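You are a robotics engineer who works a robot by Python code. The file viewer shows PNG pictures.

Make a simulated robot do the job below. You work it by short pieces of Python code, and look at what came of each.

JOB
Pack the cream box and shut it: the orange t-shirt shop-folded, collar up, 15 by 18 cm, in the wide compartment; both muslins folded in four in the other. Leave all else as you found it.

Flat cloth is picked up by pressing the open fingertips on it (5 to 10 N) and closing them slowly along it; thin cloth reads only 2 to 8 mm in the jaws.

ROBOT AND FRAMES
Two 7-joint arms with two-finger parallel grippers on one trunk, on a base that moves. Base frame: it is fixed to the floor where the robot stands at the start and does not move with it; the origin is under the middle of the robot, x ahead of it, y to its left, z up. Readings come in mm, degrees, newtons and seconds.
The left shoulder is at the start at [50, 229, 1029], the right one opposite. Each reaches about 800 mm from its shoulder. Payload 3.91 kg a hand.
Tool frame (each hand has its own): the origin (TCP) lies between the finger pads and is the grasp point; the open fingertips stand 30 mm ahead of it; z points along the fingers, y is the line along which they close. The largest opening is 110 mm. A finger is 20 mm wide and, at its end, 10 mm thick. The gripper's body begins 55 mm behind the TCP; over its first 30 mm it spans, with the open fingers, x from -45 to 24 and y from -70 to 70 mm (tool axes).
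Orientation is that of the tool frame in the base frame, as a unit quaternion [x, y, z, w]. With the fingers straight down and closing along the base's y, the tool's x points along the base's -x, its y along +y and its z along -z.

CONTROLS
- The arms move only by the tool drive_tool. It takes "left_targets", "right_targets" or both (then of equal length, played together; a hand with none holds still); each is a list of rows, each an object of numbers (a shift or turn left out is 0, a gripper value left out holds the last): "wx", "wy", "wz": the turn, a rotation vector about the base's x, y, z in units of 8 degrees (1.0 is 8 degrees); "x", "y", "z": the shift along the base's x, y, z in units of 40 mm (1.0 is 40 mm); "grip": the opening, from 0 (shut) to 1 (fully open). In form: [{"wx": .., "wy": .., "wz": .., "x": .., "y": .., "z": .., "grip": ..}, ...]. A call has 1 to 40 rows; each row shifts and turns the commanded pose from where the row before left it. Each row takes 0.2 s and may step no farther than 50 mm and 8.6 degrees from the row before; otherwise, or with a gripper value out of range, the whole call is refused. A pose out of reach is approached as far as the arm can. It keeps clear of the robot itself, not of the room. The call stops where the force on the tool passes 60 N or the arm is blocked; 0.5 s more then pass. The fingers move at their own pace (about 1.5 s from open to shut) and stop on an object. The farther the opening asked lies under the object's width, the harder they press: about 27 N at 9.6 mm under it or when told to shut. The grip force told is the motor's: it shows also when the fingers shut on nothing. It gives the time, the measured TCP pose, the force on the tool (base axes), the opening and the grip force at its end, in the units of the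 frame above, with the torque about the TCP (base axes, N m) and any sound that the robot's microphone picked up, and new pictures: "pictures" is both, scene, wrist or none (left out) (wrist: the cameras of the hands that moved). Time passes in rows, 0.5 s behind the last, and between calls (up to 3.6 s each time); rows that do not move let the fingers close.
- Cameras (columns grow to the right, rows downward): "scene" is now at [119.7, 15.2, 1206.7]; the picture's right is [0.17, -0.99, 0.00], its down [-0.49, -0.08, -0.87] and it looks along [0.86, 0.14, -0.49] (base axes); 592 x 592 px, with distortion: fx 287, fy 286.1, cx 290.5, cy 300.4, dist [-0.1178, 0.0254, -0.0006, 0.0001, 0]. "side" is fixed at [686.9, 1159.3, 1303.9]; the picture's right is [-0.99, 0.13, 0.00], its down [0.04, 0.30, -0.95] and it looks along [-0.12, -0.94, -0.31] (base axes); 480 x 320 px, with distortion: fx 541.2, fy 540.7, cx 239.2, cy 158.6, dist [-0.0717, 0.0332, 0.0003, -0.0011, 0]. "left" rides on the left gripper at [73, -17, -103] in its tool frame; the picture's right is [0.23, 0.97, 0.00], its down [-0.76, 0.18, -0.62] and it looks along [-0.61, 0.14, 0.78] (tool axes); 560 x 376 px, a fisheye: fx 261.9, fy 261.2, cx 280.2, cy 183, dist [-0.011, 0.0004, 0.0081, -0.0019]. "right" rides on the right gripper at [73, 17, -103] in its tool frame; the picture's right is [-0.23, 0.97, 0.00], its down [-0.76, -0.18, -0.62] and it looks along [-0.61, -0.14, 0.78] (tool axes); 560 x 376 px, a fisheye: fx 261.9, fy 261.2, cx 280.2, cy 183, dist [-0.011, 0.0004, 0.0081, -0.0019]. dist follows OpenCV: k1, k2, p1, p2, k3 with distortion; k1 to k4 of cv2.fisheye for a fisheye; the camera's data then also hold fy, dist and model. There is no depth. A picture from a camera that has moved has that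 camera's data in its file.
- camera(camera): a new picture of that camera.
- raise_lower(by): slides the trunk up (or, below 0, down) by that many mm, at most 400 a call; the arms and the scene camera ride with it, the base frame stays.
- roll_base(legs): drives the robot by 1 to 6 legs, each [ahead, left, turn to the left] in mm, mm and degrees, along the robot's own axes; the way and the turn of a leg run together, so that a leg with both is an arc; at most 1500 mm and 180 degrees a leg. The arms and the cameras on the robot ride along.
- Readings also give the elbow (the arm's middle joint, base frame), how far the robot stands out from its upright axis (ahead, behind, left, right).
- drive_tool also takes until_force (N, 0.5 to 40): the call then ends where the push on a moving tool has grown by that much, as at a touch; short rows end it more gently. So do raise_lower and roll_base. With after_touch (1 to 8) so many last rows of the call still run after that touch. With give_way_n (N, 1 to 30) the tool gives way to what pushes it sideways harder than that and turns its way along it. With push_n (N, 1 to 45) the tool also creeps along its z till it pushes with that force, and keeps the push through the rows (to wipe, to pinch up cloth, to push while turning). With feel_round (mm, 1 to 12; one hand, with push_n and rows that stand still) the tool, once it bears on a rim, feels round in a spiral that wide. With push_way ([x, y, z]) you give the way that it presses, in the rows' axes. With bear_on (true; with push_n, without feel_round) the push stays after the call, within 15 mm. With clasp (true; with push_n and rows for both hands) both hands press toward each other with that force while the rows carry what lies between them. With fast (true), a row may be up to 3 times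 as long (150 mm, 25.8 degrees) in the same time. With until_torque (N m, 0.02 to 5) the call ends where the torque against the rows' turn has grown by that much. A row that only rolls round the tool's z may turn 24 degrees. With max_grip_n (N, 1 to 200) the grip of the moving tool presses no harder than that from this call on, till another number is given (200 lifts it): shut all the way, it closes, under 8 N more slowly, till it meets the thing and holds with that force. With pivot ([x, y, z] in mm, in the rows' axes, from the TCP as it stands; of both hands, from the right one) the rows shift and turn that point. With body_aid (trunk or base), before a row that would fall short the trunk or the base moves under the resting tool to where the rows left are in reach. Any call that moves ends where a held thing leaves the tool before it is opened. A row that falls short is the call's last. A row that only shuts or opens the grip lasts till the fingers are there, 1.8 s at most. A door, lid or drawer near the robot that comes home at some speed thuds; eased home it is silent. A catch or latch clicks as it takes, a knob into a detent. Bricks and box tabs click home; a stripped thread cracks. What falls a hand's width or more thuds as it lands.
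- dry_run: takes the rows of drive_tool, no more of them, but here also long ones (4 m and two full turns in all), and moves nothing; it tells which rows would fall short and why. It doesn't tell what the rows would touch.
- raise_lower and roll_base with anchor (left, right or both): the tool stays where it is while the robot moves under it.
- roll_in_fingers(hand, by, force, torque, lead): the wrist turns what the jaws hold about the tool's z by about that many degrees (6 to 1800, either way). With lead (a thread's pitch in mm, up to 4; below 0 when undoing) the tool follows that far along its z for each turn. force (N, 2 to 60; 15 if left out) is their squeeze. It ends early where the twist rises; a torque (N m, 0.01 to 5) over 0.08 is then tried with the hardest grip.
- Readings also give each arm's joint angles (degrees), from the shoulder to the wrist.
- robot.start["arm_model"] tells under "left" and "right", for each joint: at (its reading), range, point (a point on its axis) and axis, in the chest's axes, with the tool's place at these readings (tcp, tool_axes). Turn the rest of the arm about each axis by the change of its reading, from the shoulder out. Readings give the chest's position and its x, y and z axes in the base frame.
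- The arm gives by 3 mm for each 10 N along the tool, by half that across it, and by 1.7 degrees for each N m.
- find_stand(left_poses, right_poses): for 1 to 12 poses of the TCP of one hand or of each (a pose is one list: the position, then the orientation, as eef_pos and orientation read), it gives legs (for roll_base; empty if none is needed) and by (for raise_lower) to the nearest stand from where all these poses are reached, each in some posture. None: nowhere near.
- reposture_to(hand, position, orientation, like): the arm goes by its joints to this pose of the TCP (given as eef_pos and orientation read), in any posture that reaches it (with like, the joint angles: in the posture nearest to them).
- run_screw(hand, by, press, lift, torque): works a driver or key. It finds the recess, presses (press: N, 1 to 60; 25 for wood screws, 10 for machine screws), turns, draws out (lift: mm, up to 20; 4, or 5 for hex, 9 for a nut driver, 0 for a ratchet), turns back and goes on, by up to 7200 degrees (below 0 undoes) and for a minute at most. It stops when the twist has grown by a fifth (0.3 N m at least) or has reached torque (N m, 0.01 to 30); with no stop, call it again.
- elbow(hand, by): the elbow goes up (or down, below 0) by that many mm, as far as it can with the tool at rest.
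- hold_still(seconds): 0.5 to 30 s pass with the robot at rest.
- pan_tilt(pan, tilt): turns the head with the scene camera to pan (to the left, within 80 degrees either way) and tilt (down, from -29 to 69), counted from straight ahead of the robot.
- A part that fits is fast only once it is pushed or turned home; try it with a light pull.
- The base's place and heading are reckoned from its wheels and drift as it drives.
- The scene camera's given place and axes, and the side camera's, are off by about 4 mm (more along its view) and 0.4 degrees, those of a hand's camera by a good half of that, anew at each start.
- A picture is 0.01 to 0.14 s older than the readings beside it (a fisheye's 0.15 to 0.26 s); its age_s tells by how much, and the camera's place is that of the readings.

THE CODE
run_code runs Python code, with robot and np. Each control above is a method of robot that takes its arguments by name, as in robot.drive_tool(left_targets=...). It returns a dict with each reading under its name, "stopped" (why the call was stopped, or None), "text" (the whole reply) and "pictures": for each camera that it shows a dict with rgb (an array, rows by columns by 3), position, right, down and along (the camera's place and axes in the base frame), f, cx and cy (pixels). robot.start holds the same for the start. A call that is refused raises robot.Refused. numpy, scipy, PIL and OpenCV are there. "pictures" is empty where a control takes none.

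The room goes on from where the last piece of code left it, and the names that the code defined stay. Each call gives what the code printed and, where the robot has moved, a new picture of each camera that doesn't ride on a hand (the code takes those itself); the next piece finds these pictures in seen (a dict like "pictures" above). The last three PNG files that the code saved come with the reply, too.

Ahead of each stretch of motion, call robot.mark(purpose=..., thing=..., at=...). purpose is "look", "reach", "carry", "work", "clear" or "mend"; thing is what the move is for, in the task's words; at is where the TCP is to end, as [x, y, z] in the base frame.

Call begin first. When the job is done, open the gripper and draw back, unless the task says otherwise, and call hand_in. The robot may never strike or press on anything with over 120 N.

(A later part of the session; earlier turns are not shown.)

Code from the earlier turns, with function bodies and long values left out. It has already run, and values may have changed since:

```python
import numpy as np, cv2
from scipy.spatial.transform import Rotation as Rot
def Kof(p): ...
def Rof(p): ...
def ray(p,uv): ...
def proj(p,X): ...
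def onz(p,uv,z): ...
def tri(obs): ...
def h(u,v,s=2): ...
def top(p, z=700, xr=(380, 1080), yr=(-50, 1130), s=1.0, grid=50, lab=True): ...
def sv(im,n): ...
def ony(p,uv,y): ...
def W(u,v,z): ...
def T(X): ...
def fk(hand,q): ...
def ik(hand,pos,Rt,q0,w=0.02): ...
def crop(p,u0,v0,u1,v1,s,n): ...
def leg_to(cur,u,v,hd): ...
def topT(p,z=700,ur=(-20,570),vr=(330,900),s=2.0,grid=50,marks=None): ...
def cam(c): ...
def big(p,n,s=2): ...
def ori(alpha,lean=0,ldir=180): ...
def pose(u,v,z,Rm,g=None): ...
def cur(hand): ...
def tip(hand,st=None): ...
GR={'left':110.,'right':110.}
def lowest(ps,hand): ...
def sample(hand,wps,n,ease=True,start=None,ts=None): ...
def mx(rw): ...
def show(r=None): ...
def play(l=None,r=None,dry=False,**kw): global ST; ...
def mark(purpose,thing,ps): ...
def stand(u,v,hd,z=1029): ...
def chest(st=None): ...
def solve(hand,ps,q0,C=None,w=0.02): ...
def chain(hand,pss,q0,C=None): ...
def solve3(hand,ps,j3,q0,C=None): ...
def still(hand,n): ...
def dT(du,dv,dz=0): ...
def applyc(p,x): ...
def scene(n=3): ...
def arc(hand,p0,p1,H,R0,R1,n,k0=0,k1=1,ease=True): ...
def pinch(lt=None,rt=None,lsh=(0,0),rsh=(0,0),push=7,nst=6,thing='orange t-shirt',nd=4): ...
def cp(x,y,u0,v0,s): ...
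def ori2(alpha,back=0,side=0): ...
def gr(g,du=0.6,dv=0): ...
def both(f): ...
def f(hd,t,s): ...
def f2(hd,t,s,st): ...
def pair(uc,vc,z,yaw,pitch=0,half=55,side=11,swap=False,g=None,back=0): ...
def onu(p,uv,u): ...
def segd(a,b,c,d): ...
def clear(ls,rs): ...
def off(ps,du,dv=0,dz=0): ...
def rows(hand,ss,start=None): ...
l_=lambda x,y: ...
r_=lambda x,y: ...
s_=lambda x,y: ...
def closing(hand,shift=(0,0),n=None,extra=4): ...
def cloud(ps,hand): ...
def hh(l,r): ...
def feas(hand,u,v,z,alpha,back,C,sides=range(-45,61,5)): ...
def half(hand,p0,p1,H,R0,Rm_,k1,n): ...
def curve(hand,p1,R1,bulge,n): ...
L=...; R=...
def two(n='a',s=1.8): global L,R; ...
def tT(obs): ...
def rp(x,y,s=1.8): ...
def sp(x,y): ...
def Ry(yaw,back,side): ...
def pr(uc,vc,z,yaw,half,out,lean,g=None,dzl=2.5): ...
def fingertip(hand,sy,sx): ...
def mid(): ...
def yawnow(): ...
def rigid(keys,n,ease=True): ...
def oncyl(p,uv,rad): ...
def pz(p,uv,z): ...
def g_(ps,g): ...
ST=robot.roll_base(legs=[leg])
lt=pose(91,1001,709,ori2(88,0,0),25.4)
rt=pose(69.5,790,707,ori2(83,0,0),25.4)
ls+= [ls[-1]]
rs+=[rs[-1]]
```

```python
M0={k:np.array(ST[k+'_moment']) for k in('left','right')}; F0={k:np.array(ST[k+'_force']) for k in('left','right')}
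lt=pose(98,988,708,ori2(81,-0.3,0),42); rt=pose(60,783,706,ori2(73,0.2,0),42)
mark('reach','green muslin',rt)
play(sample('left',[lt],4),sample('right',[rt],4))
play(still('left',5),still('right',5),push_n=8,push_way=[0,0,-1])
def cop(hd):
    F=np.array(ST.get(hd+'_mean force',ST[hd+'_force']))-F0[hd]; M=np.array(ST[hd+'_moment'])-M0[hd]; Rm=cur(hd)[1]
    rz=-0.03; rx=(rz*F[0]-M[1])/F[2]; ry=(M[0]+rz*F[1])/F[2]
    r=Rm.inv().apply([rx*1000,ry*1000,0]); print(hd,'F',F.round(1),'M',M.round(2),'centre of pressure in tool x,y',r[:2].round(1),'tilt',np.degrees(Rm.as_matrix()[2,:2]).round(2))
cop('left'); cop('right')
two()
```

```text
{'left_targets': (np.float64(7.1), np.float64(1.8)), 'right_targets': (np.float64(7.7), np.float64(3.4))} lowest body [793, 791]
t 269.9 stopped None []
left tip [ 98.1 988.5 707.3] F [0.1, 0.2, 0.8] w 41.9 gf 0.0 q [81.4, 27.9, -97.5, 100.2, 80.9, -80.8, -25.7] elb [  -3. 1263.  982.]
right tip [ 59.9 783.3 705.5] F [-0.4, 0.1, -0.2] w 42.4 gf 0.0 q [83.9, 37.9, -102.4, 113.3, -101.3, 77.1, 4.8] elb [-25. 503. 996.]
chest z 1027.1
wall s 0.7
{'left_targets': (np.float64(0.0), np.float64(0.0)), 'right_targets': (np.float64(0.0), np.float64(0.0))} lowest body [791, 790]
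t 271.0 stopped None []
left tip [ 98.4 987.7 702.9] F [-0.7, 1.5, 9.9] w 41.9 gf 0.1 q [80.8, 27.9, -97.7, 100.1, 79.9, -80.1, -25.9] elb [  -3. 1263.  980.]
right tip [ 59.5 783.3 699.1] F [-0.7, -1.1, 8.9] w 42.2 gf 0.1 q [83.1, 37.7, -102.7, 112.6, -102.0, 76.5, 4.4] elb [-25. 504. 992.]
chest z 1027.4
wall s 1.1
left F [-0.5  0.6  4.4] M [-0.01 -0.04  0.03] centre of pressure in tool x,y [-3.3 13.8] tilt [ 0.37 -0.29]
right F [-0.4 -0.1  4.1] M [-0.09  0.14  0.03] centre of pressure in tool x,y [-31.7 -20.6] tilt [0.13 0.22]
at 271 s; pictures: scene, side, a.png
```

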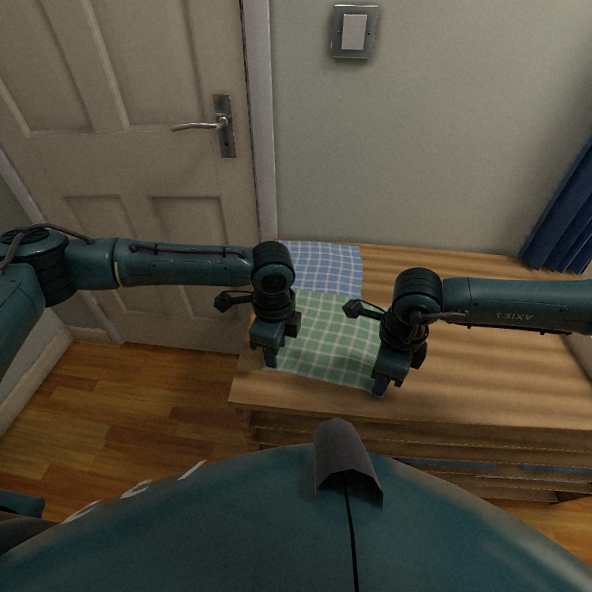

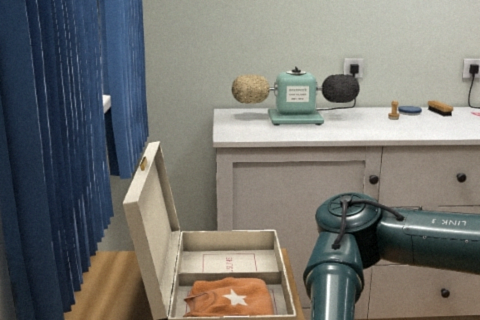

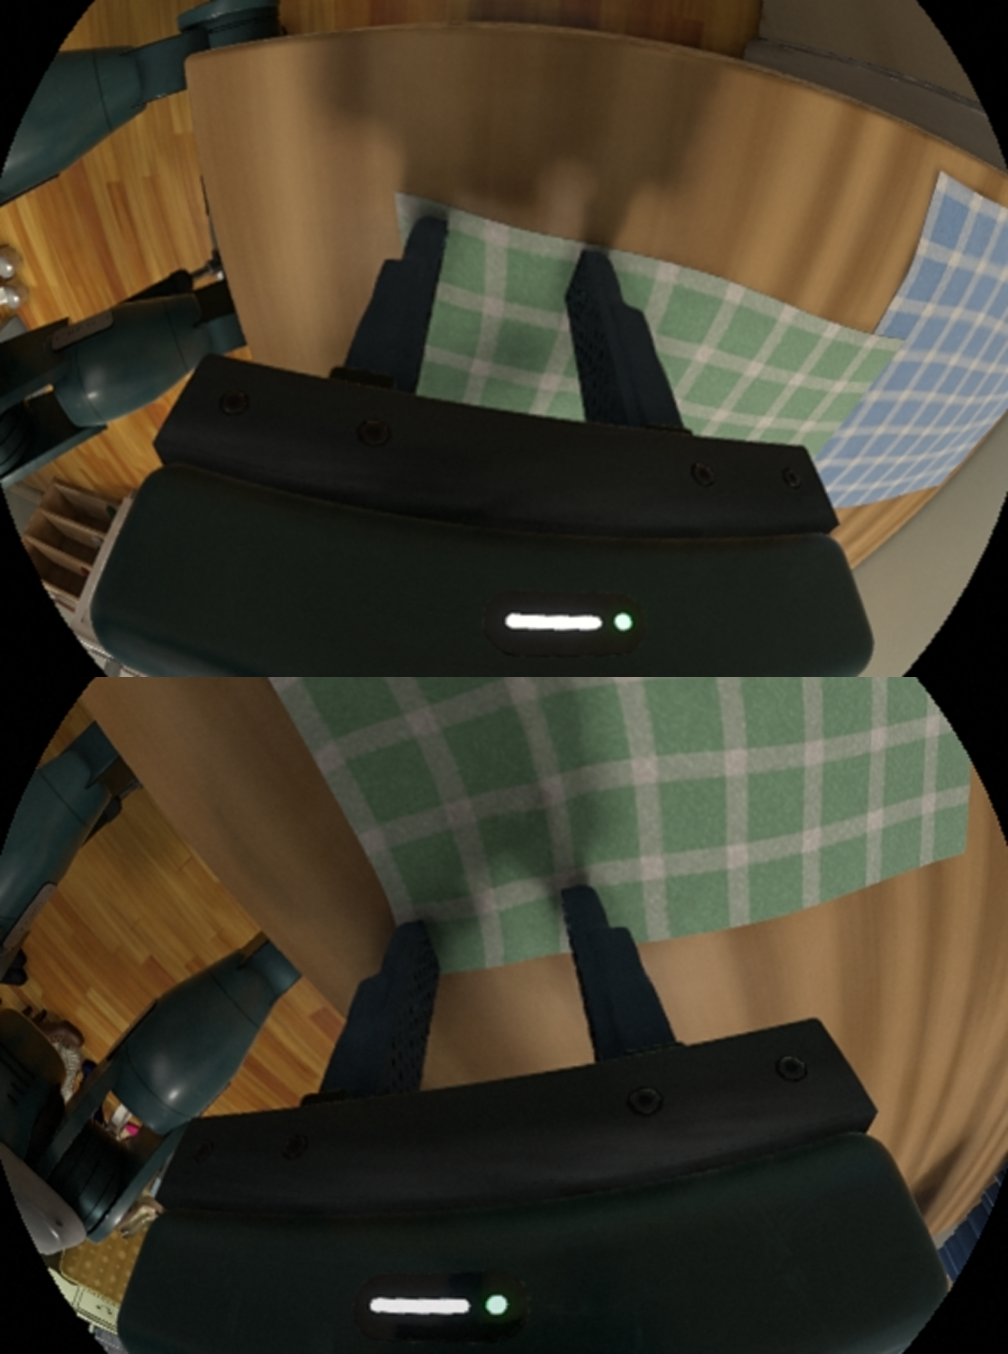

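```python
l=closing('left',(-17,2.7),10,5); r=closing('right',(-16.5,5),10,5)
play(l,r,push_n=8,push_way=[0,0,-1])
two()
```

```text
{'left_targets': (np.float64(1.7), np.float64(0.0)), 'right_targets': (np.float64(1.7), np.float64(0.0))} lowest body [787, 784]
t 274.2 stopped None []
left tip [ 81.6 990.2 703. ] F [1.3, -0.2, 8.5] w 1.9 gf 26.9 q [80.6, 29.4, -97.9, 104.4, 78.8, -80.3, -22.7] elb [  -6. 1271.  979.]
right tip [ 45.4 788.9 699.4] F [1.6, -0.6, 8.1] w 7.7 gf 26.2 q [82.8, 37.6, -102.8, 115.5, -103.2, 76.9, 7.5] elb [-25. 504. 990.]
chest z 1027.1
wall s 4.4
at 274 s; pictures: scene, side, a.png
```

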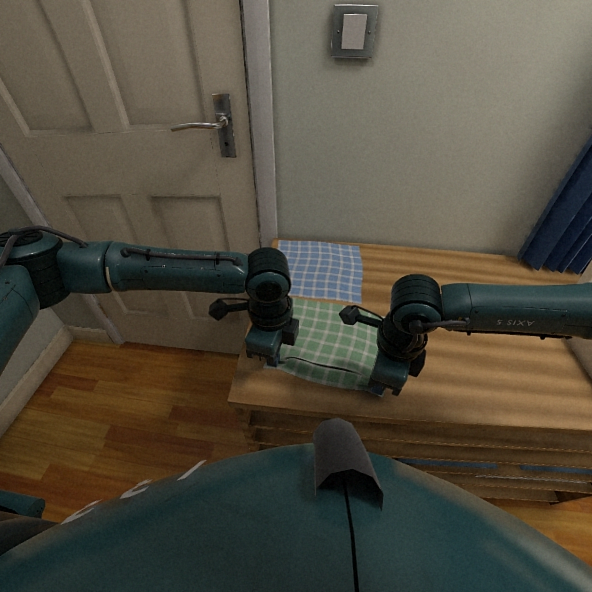

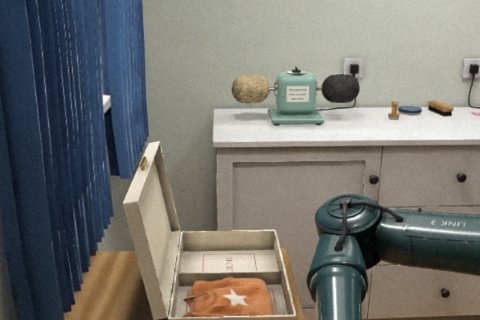

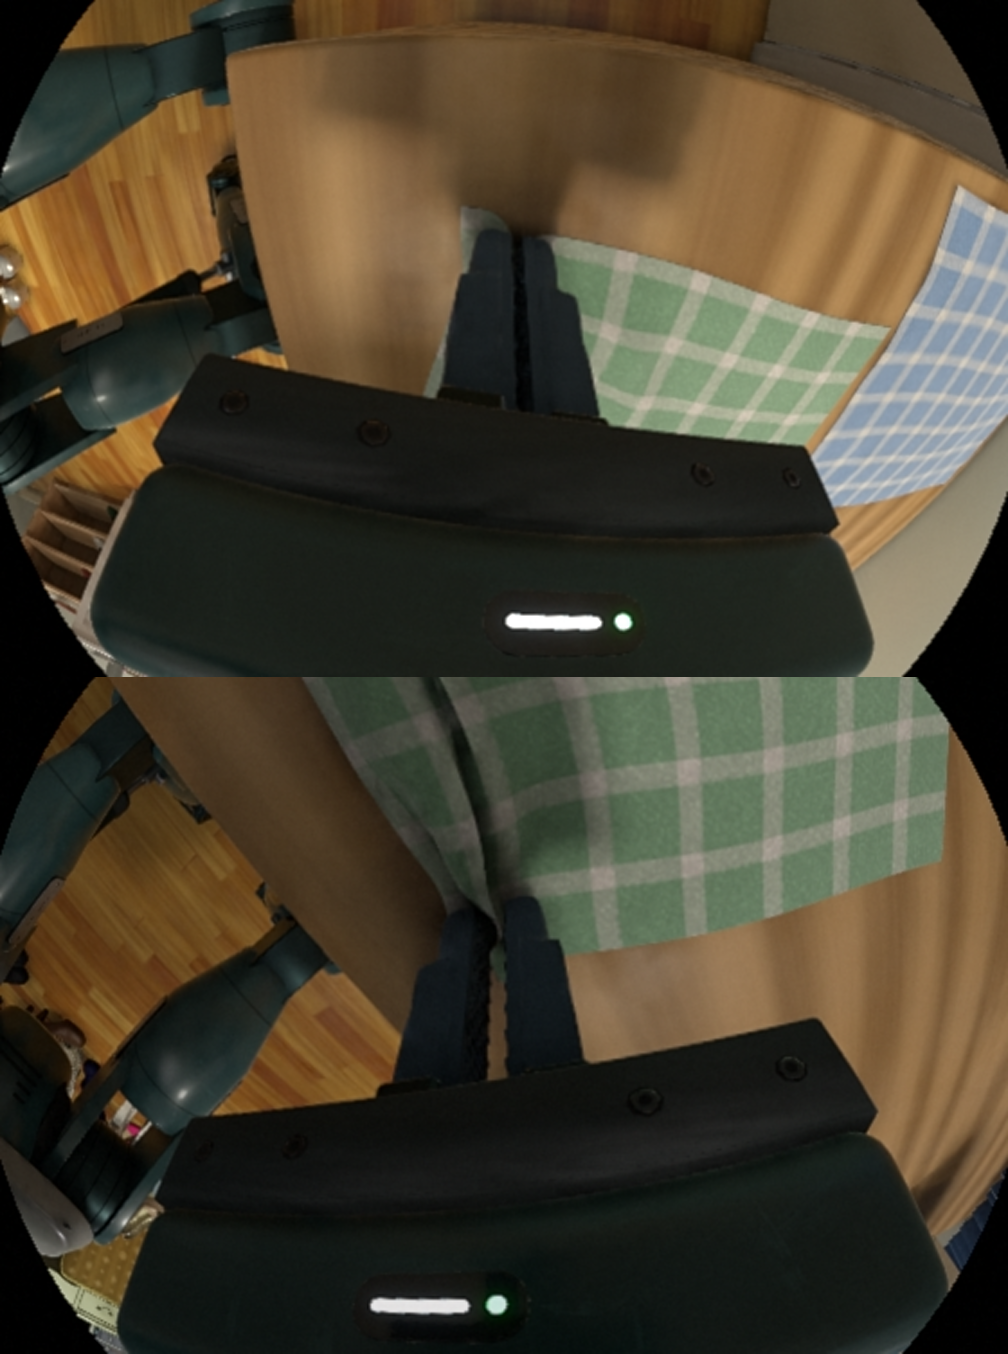

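```python
lt=pose(14,1000,738,ori2(89,0,0)); rt=pose(6,793,735,ori2(83,0,0))
ls=sample('left',[pose(70,992,722,ori2(82,0,0)),lt],8); rs=sample('right',[pose(39,789,719,ori2(75,0,0)),rt],8)
res=play(ls,rs,dry=True)
if 'every row' in res['text']:
    mark('work','green muslin',rs[-1])
    play(ls,rs)
    two()
    S=scene(4); sv(topT(S,700,(-40,320),(700,1080),2.6,20),'b')
```

```text
{'left_targets': (np.float64(15.3), np.float64(1.9)), 'right_targets': (np.float64(10.6), np.float64(2.3))} lowest body [793, 788]
every row is in reach
{'left_targets': (np.float64(15.3), np.float64(1.9)), 'right_targets': (np.float64(10.6), np.float64(2.3))} lowest body [793, 788]
t 276.3 stopped None []
left tip [  12.8 1001.1  734.5] F [0.2, -0.3, 0.7] w 1.9 gf 26.7 q [81.8, 35.2, -95.9, 121.4, 79.4, -84.5, -4.3] elb [ -20. 1298.  987.]
right tip [  4.2 792.5 731.5] F [0.0, -0.1, -0.1] w 2.2 gf 11.6 q [85.8, 38.7, -101.3, 124.9, -100.3, 80.9, 4.8] elb [ -26.  500. 1005.]
chest z 1026.9
wall s 2.6
at 276 s; pictures: scene, side, a.png, b.png
```

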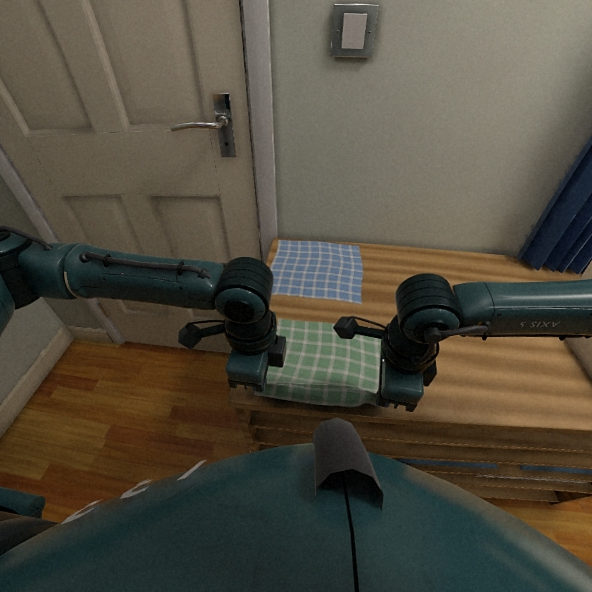

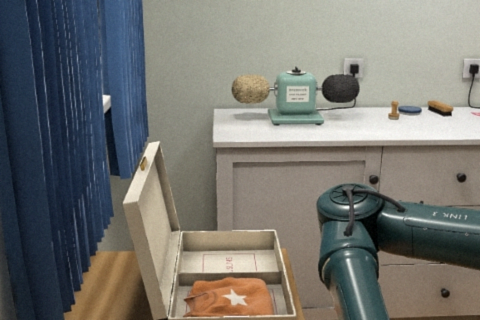

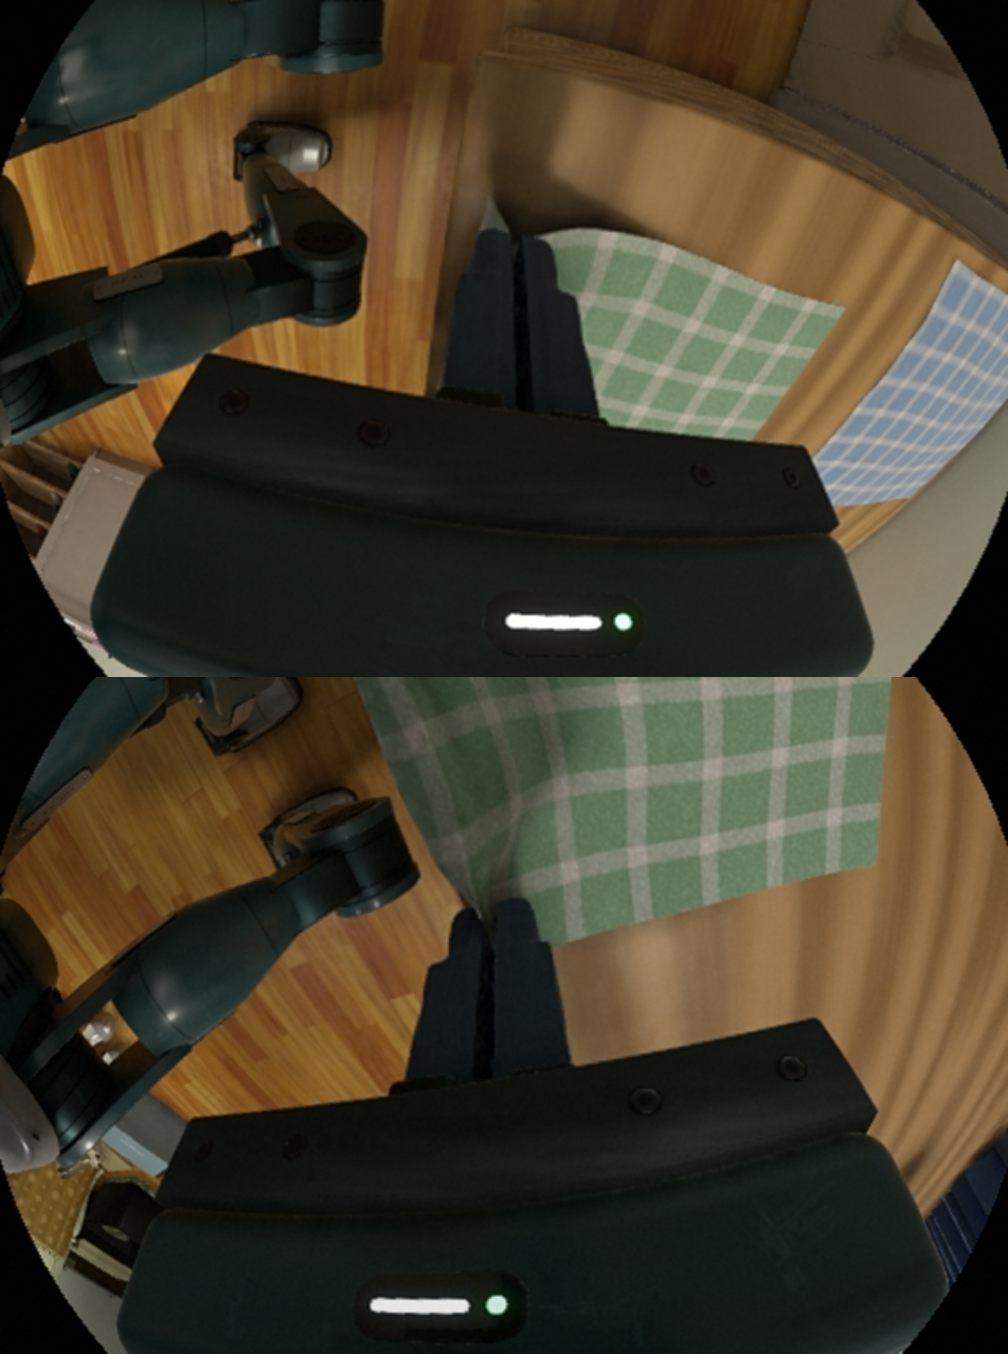

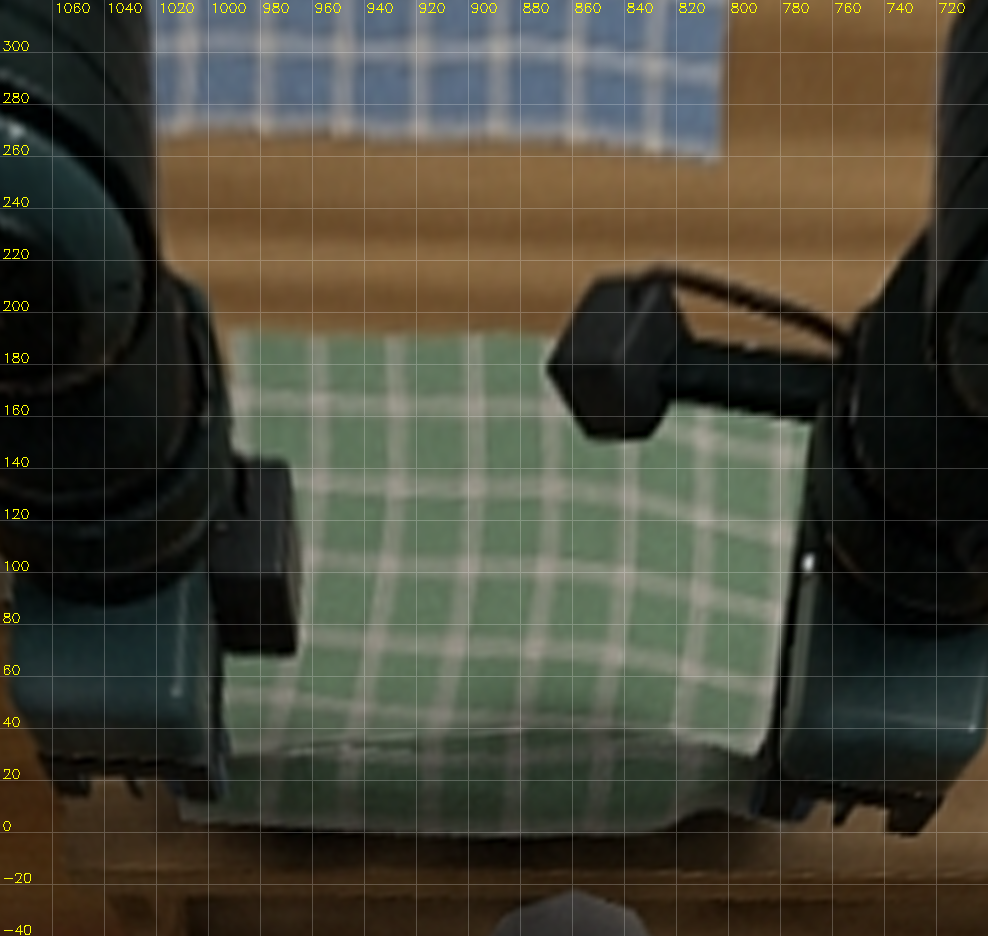

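```python
print(pz(L,h(844,308,1.8),701.5),pz(R,rp(877,866),699))
sv(np.hstack([topT(L,701.5,(0,240),(920,1040),3.5,10),topT(R,699,(0,240),(730,850),3.5,10)]),'c')
for lean in (30,40,50):
    print(lean); chain('left',[pose(150,982,722,ori2(88,-lean,0)),pose(200,980,722,ori2(88,-lean+10,0))],ST['left_joint angles']); chain('right',[pose(135,775,720,ori2(85,-lean,0))],ST['right_joint angles'])
    print(lowest(pose(150,982,715,ori2(88,-lean,0)),'left'))
```

```text
[194.8 997.7 701.5] [171.3 758.1 699. ]
30
left [  77.    8.  -87.   48.   99. -105.  -51.] err 0.0 elb [  20. 1158.  957.] wrist [260. 982. 913.] d 574
left [ 79.   4. -88.  40.  94. -99. -56.] err 0.0 elb [  24. 1139.  970.] wrist [275. 980. 929.] d 586
right [ 78.  20. -91.  61. -77. 102. -43.] err 0.0 elb [ 13. 592. 965.] wrist [245. 775. 911.] d 547
753.214686415579
40
left [  77.   -6.  -91.   19.  102. -114.  -65.] err 0.2 elb [  17. 1086.  956.] wrist [291. 982. 891.] d 608
left [  79.  -11.  -92.    8.   98. -107.  -73.] err 8.1 elb [  14. 1058.  971.] wrist [300. 983. 916.] d 611
right [ 76.  12. -89.  43. -76. 112. -50.] err 0.0 elb [ 19. 634. 952.] wrist [276. 775. 889.] d 582
734.6076636686031
50
left [  81.  -11. -146.   12.  158. -114.  -73.] err 23.2 elb [  14. 1068.  961.] wrist [293. 990. 877.] d 611
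left [  82.  -12. -146.    8.  154. -108.  -75.] err 34.1 elb [  14. 1062.  966.] wrist [301. 992. 908.] d 611
right [  82.   -4. -146.   19.  -25.  114.  -69.] err 4.9 elb [ 24. 709. 969.] wrist [298. 774. 864.] d 608
715.4048719830134
at 276 s; pictures: c.png
```

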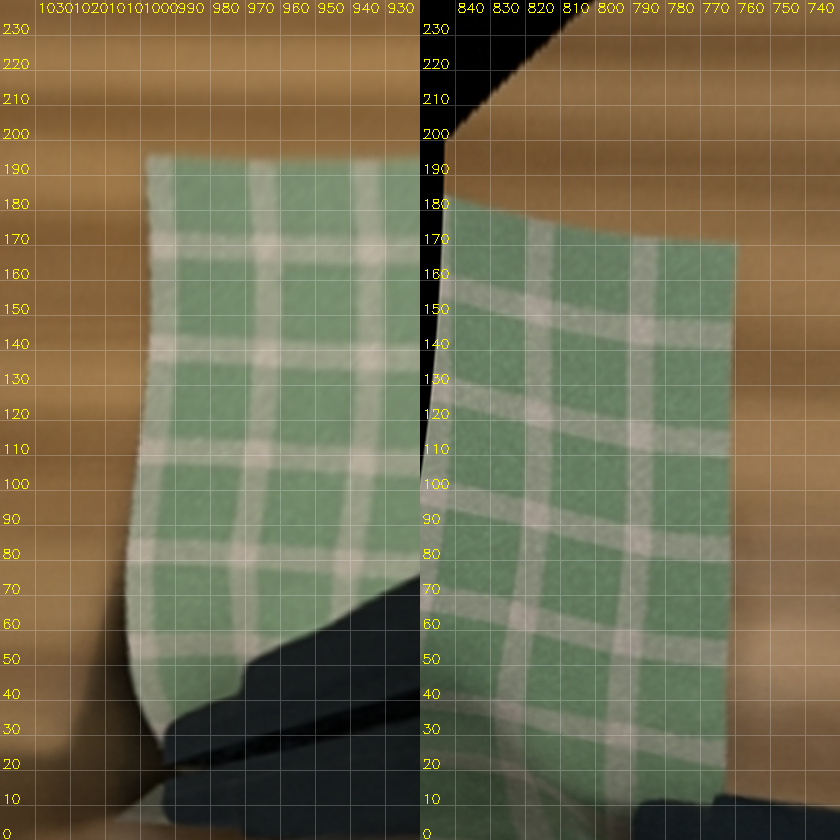

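```python
lw=[pose(40,999,754,ori2(89,-8,0)),pose(85,993,760,ori2(89,-20,0)),pose(125,988,738,ori2(89,-29,0)),pose(142,986,716,ori2(89,-32,0))]
rw=[pose(24,789,750,ori2(84,-8,0)),pose(62,781,757,ori2(85,-20,0)),pose(101,775,735,ori2(86,-29,0)),pose(118,773,713,ori2(86,-32,0))]
ts=[.24,.54,.83,1]
ls=sample('left',lw,13,ts=ts); rs=sample('right',rw,13,ts=ts)
res=play(ls,rs,dry=True)
if 'every row' in res['text']:
    mark('work','green muslin',rs[-1])
    play(ls,rs)
    two()
    S=scene(4); sv(topT(S,700,(-40,320),(700,1080),2.6,20),'b')
```

```text
{'left_targets': (np.float64(21.0), np.float64(4.7)), 'right_targets': (np.float64(20.0), np.float64(4.7))} lowest body [751, 747]
every row is in reach
{'left_targets': (np.float64(21.0), np.float64(4.7)), 'right_targets': (np.float64(20.0), np.float64(4.7))} lowest body [751, 747]
t 279.4 stopped None []
left tip [142.2 985.4 716.2] F [0.2, -0.5, -0.4] w 1.9 gf 27.4 q [77.9, 8.3, -92.0, 48.3, 103.7, -103.5, -50.0] elb [  21. 1161.  962.]
right tip [117.8 772.9 713.1] F [0.8, -0.3, -0.1] w 2.2 gf 11.5 q [79.8, 21.4, -97.0, 64.6, -72.2, 99.2, -42.5] elb [ 11. 583. 973.]
chest z 1027.4
wall s 4.5
at 279 s; pictures: scene, side, a.png, b.png
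```

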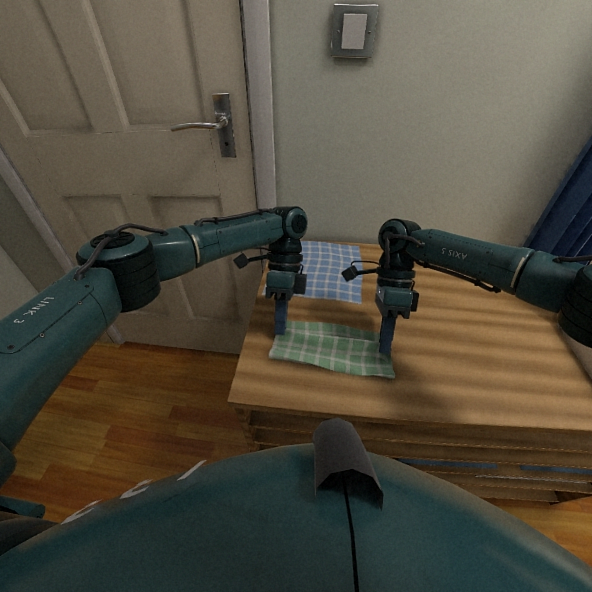

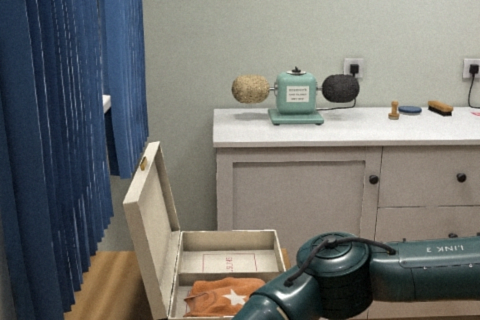

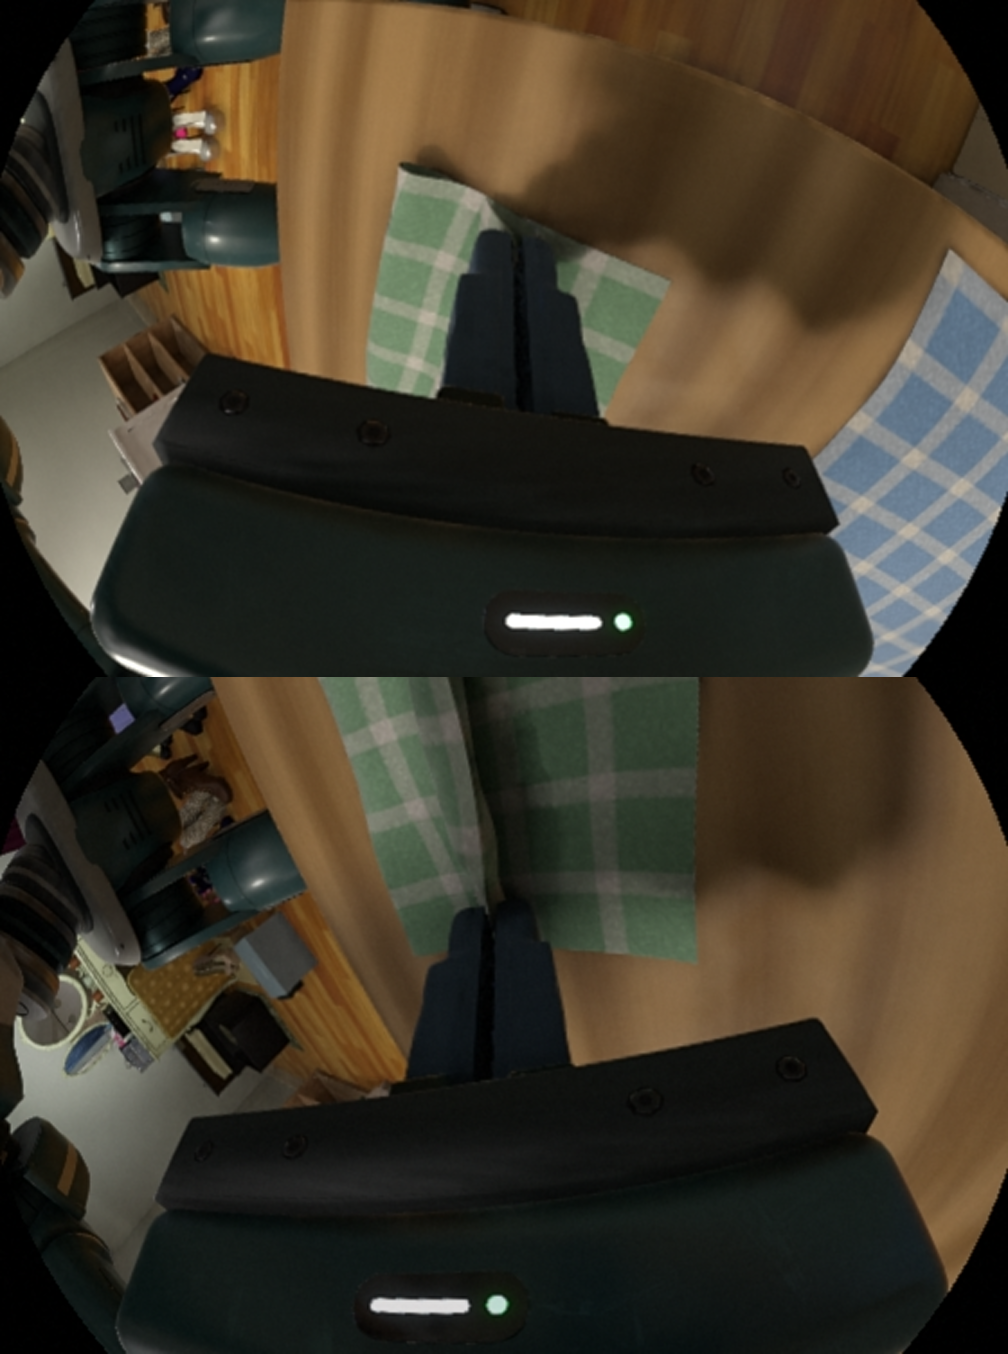

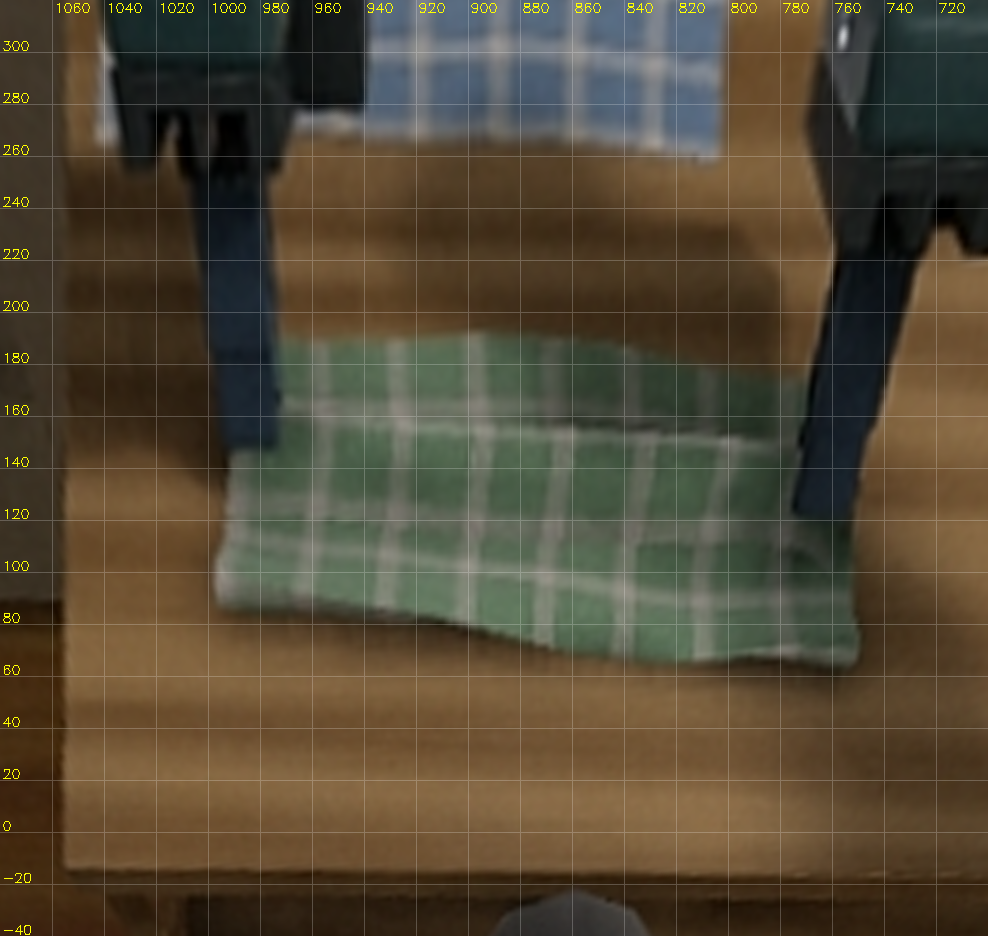

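```python
lw=[pose(147,986,718,ori2(89,-30,0),12),pose(165,986,721,ori2(89,-20,0),28),pose(195,986,717,ori2(89,-8,0),28)]
rw=[pose(123,773,715,ori2(86,-30,0),12),pose(141,772,718,ori2(86,-20,0),28),pose(171,771,714,ori2(86,-8,0),28)]
ts=[.28,.64,1]
ls=sample('left',lw,8,ease=False,ts=ts); rs=sample('right',rw,8,ease=False,ts=ts)
mark('clear','green muslin',rs[-1])
play(ls,rs)
two()
S=scene(4); sv(topT(S,700,(-40,320),(700,1080),2.6,20),'b')
```

```text
{'left_targets': (np.float64(9.8), np.float64(4.2)), 'right_targets': (np.float64(9.8), np.float64(4.2))} lowest body [754, 750]
t 281.4 stopped None []
left tip [195.2 986.2 717.1] F [0.0, 0.0, 0.4] w 27.0 gf 0.1 q [82.1, 15.3, -94.8, 64.4, 92.3, -85.9, -42.3] elb [  19. 1199.  985.]
right tip [170.5 771.  714.2] F [-0.4, 0.0, 0.0] w 27.4 gf 0.0 q [84.4, 27.3, -99.1, 77.9, -86.1, 82.5, -35.7] elb [  4. 554. 998.]
chest z 1028.5
wall s 1.3
at 281 s; pictures: scene, side, a.png, b.png
```

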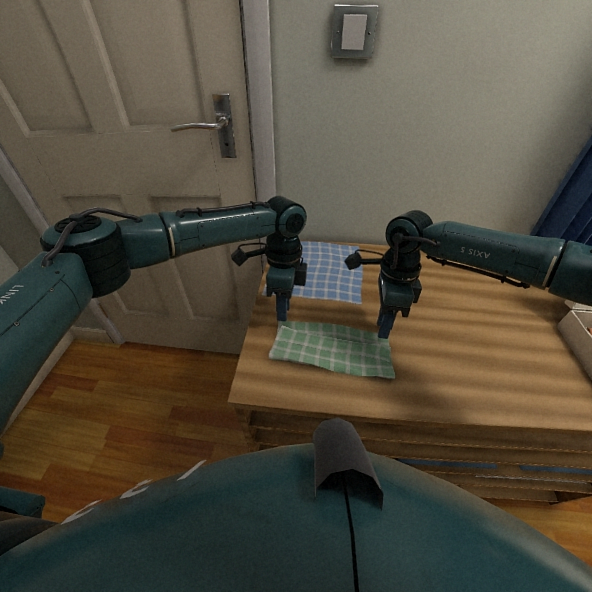

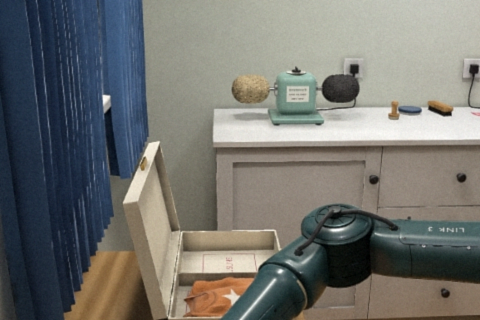

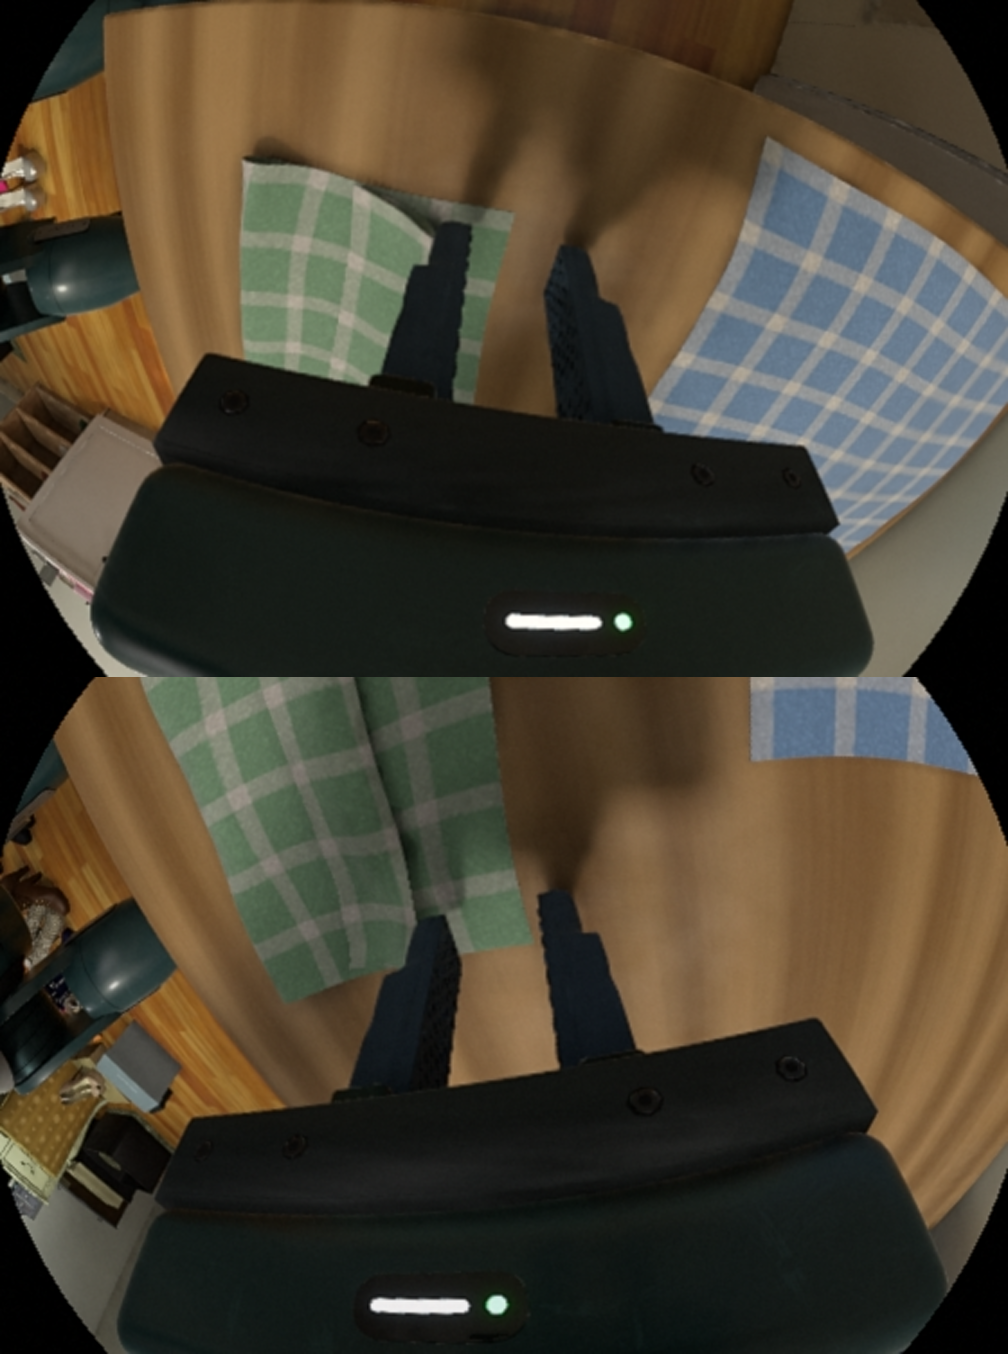

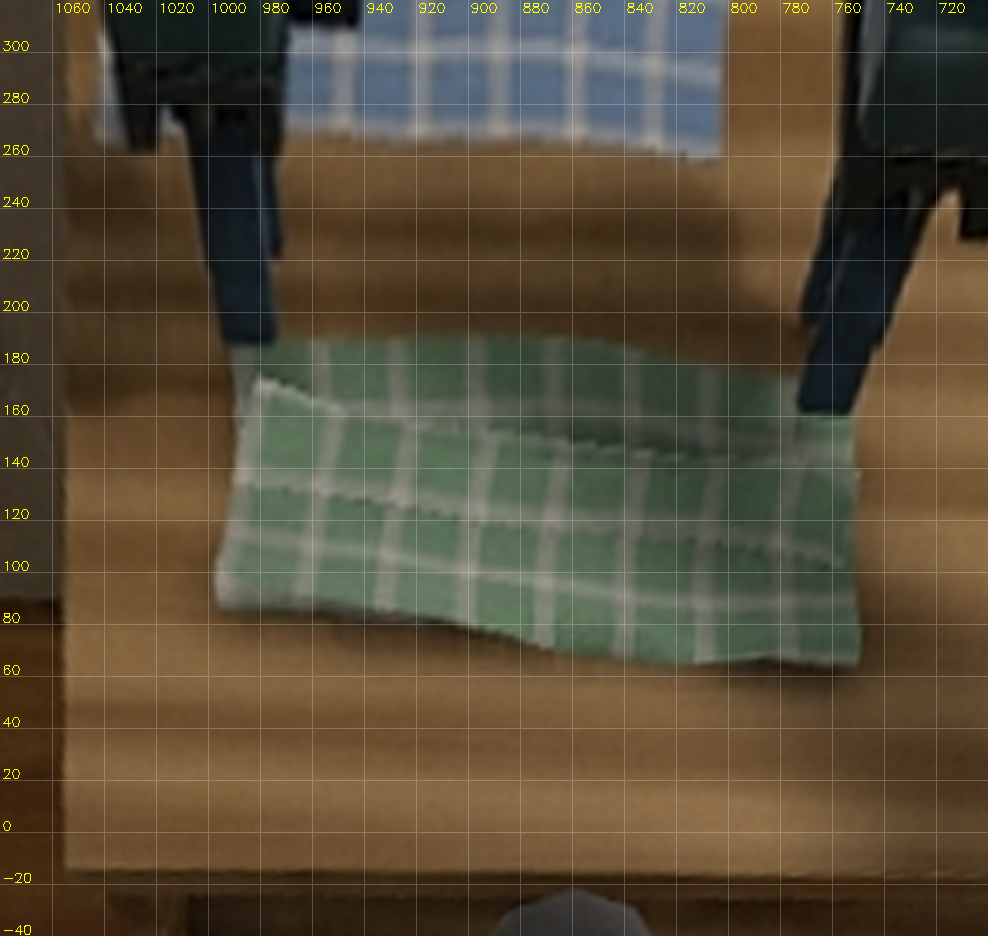

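```python
S=scene(10); crop(S,262,305,402,390,9,'a'); crop(R,70,0,310,190,5,'b'); crop(L,120,70,300,220,6,'c')
```

```text
at 281 s; pictures: a.png, b.png, c.png
```

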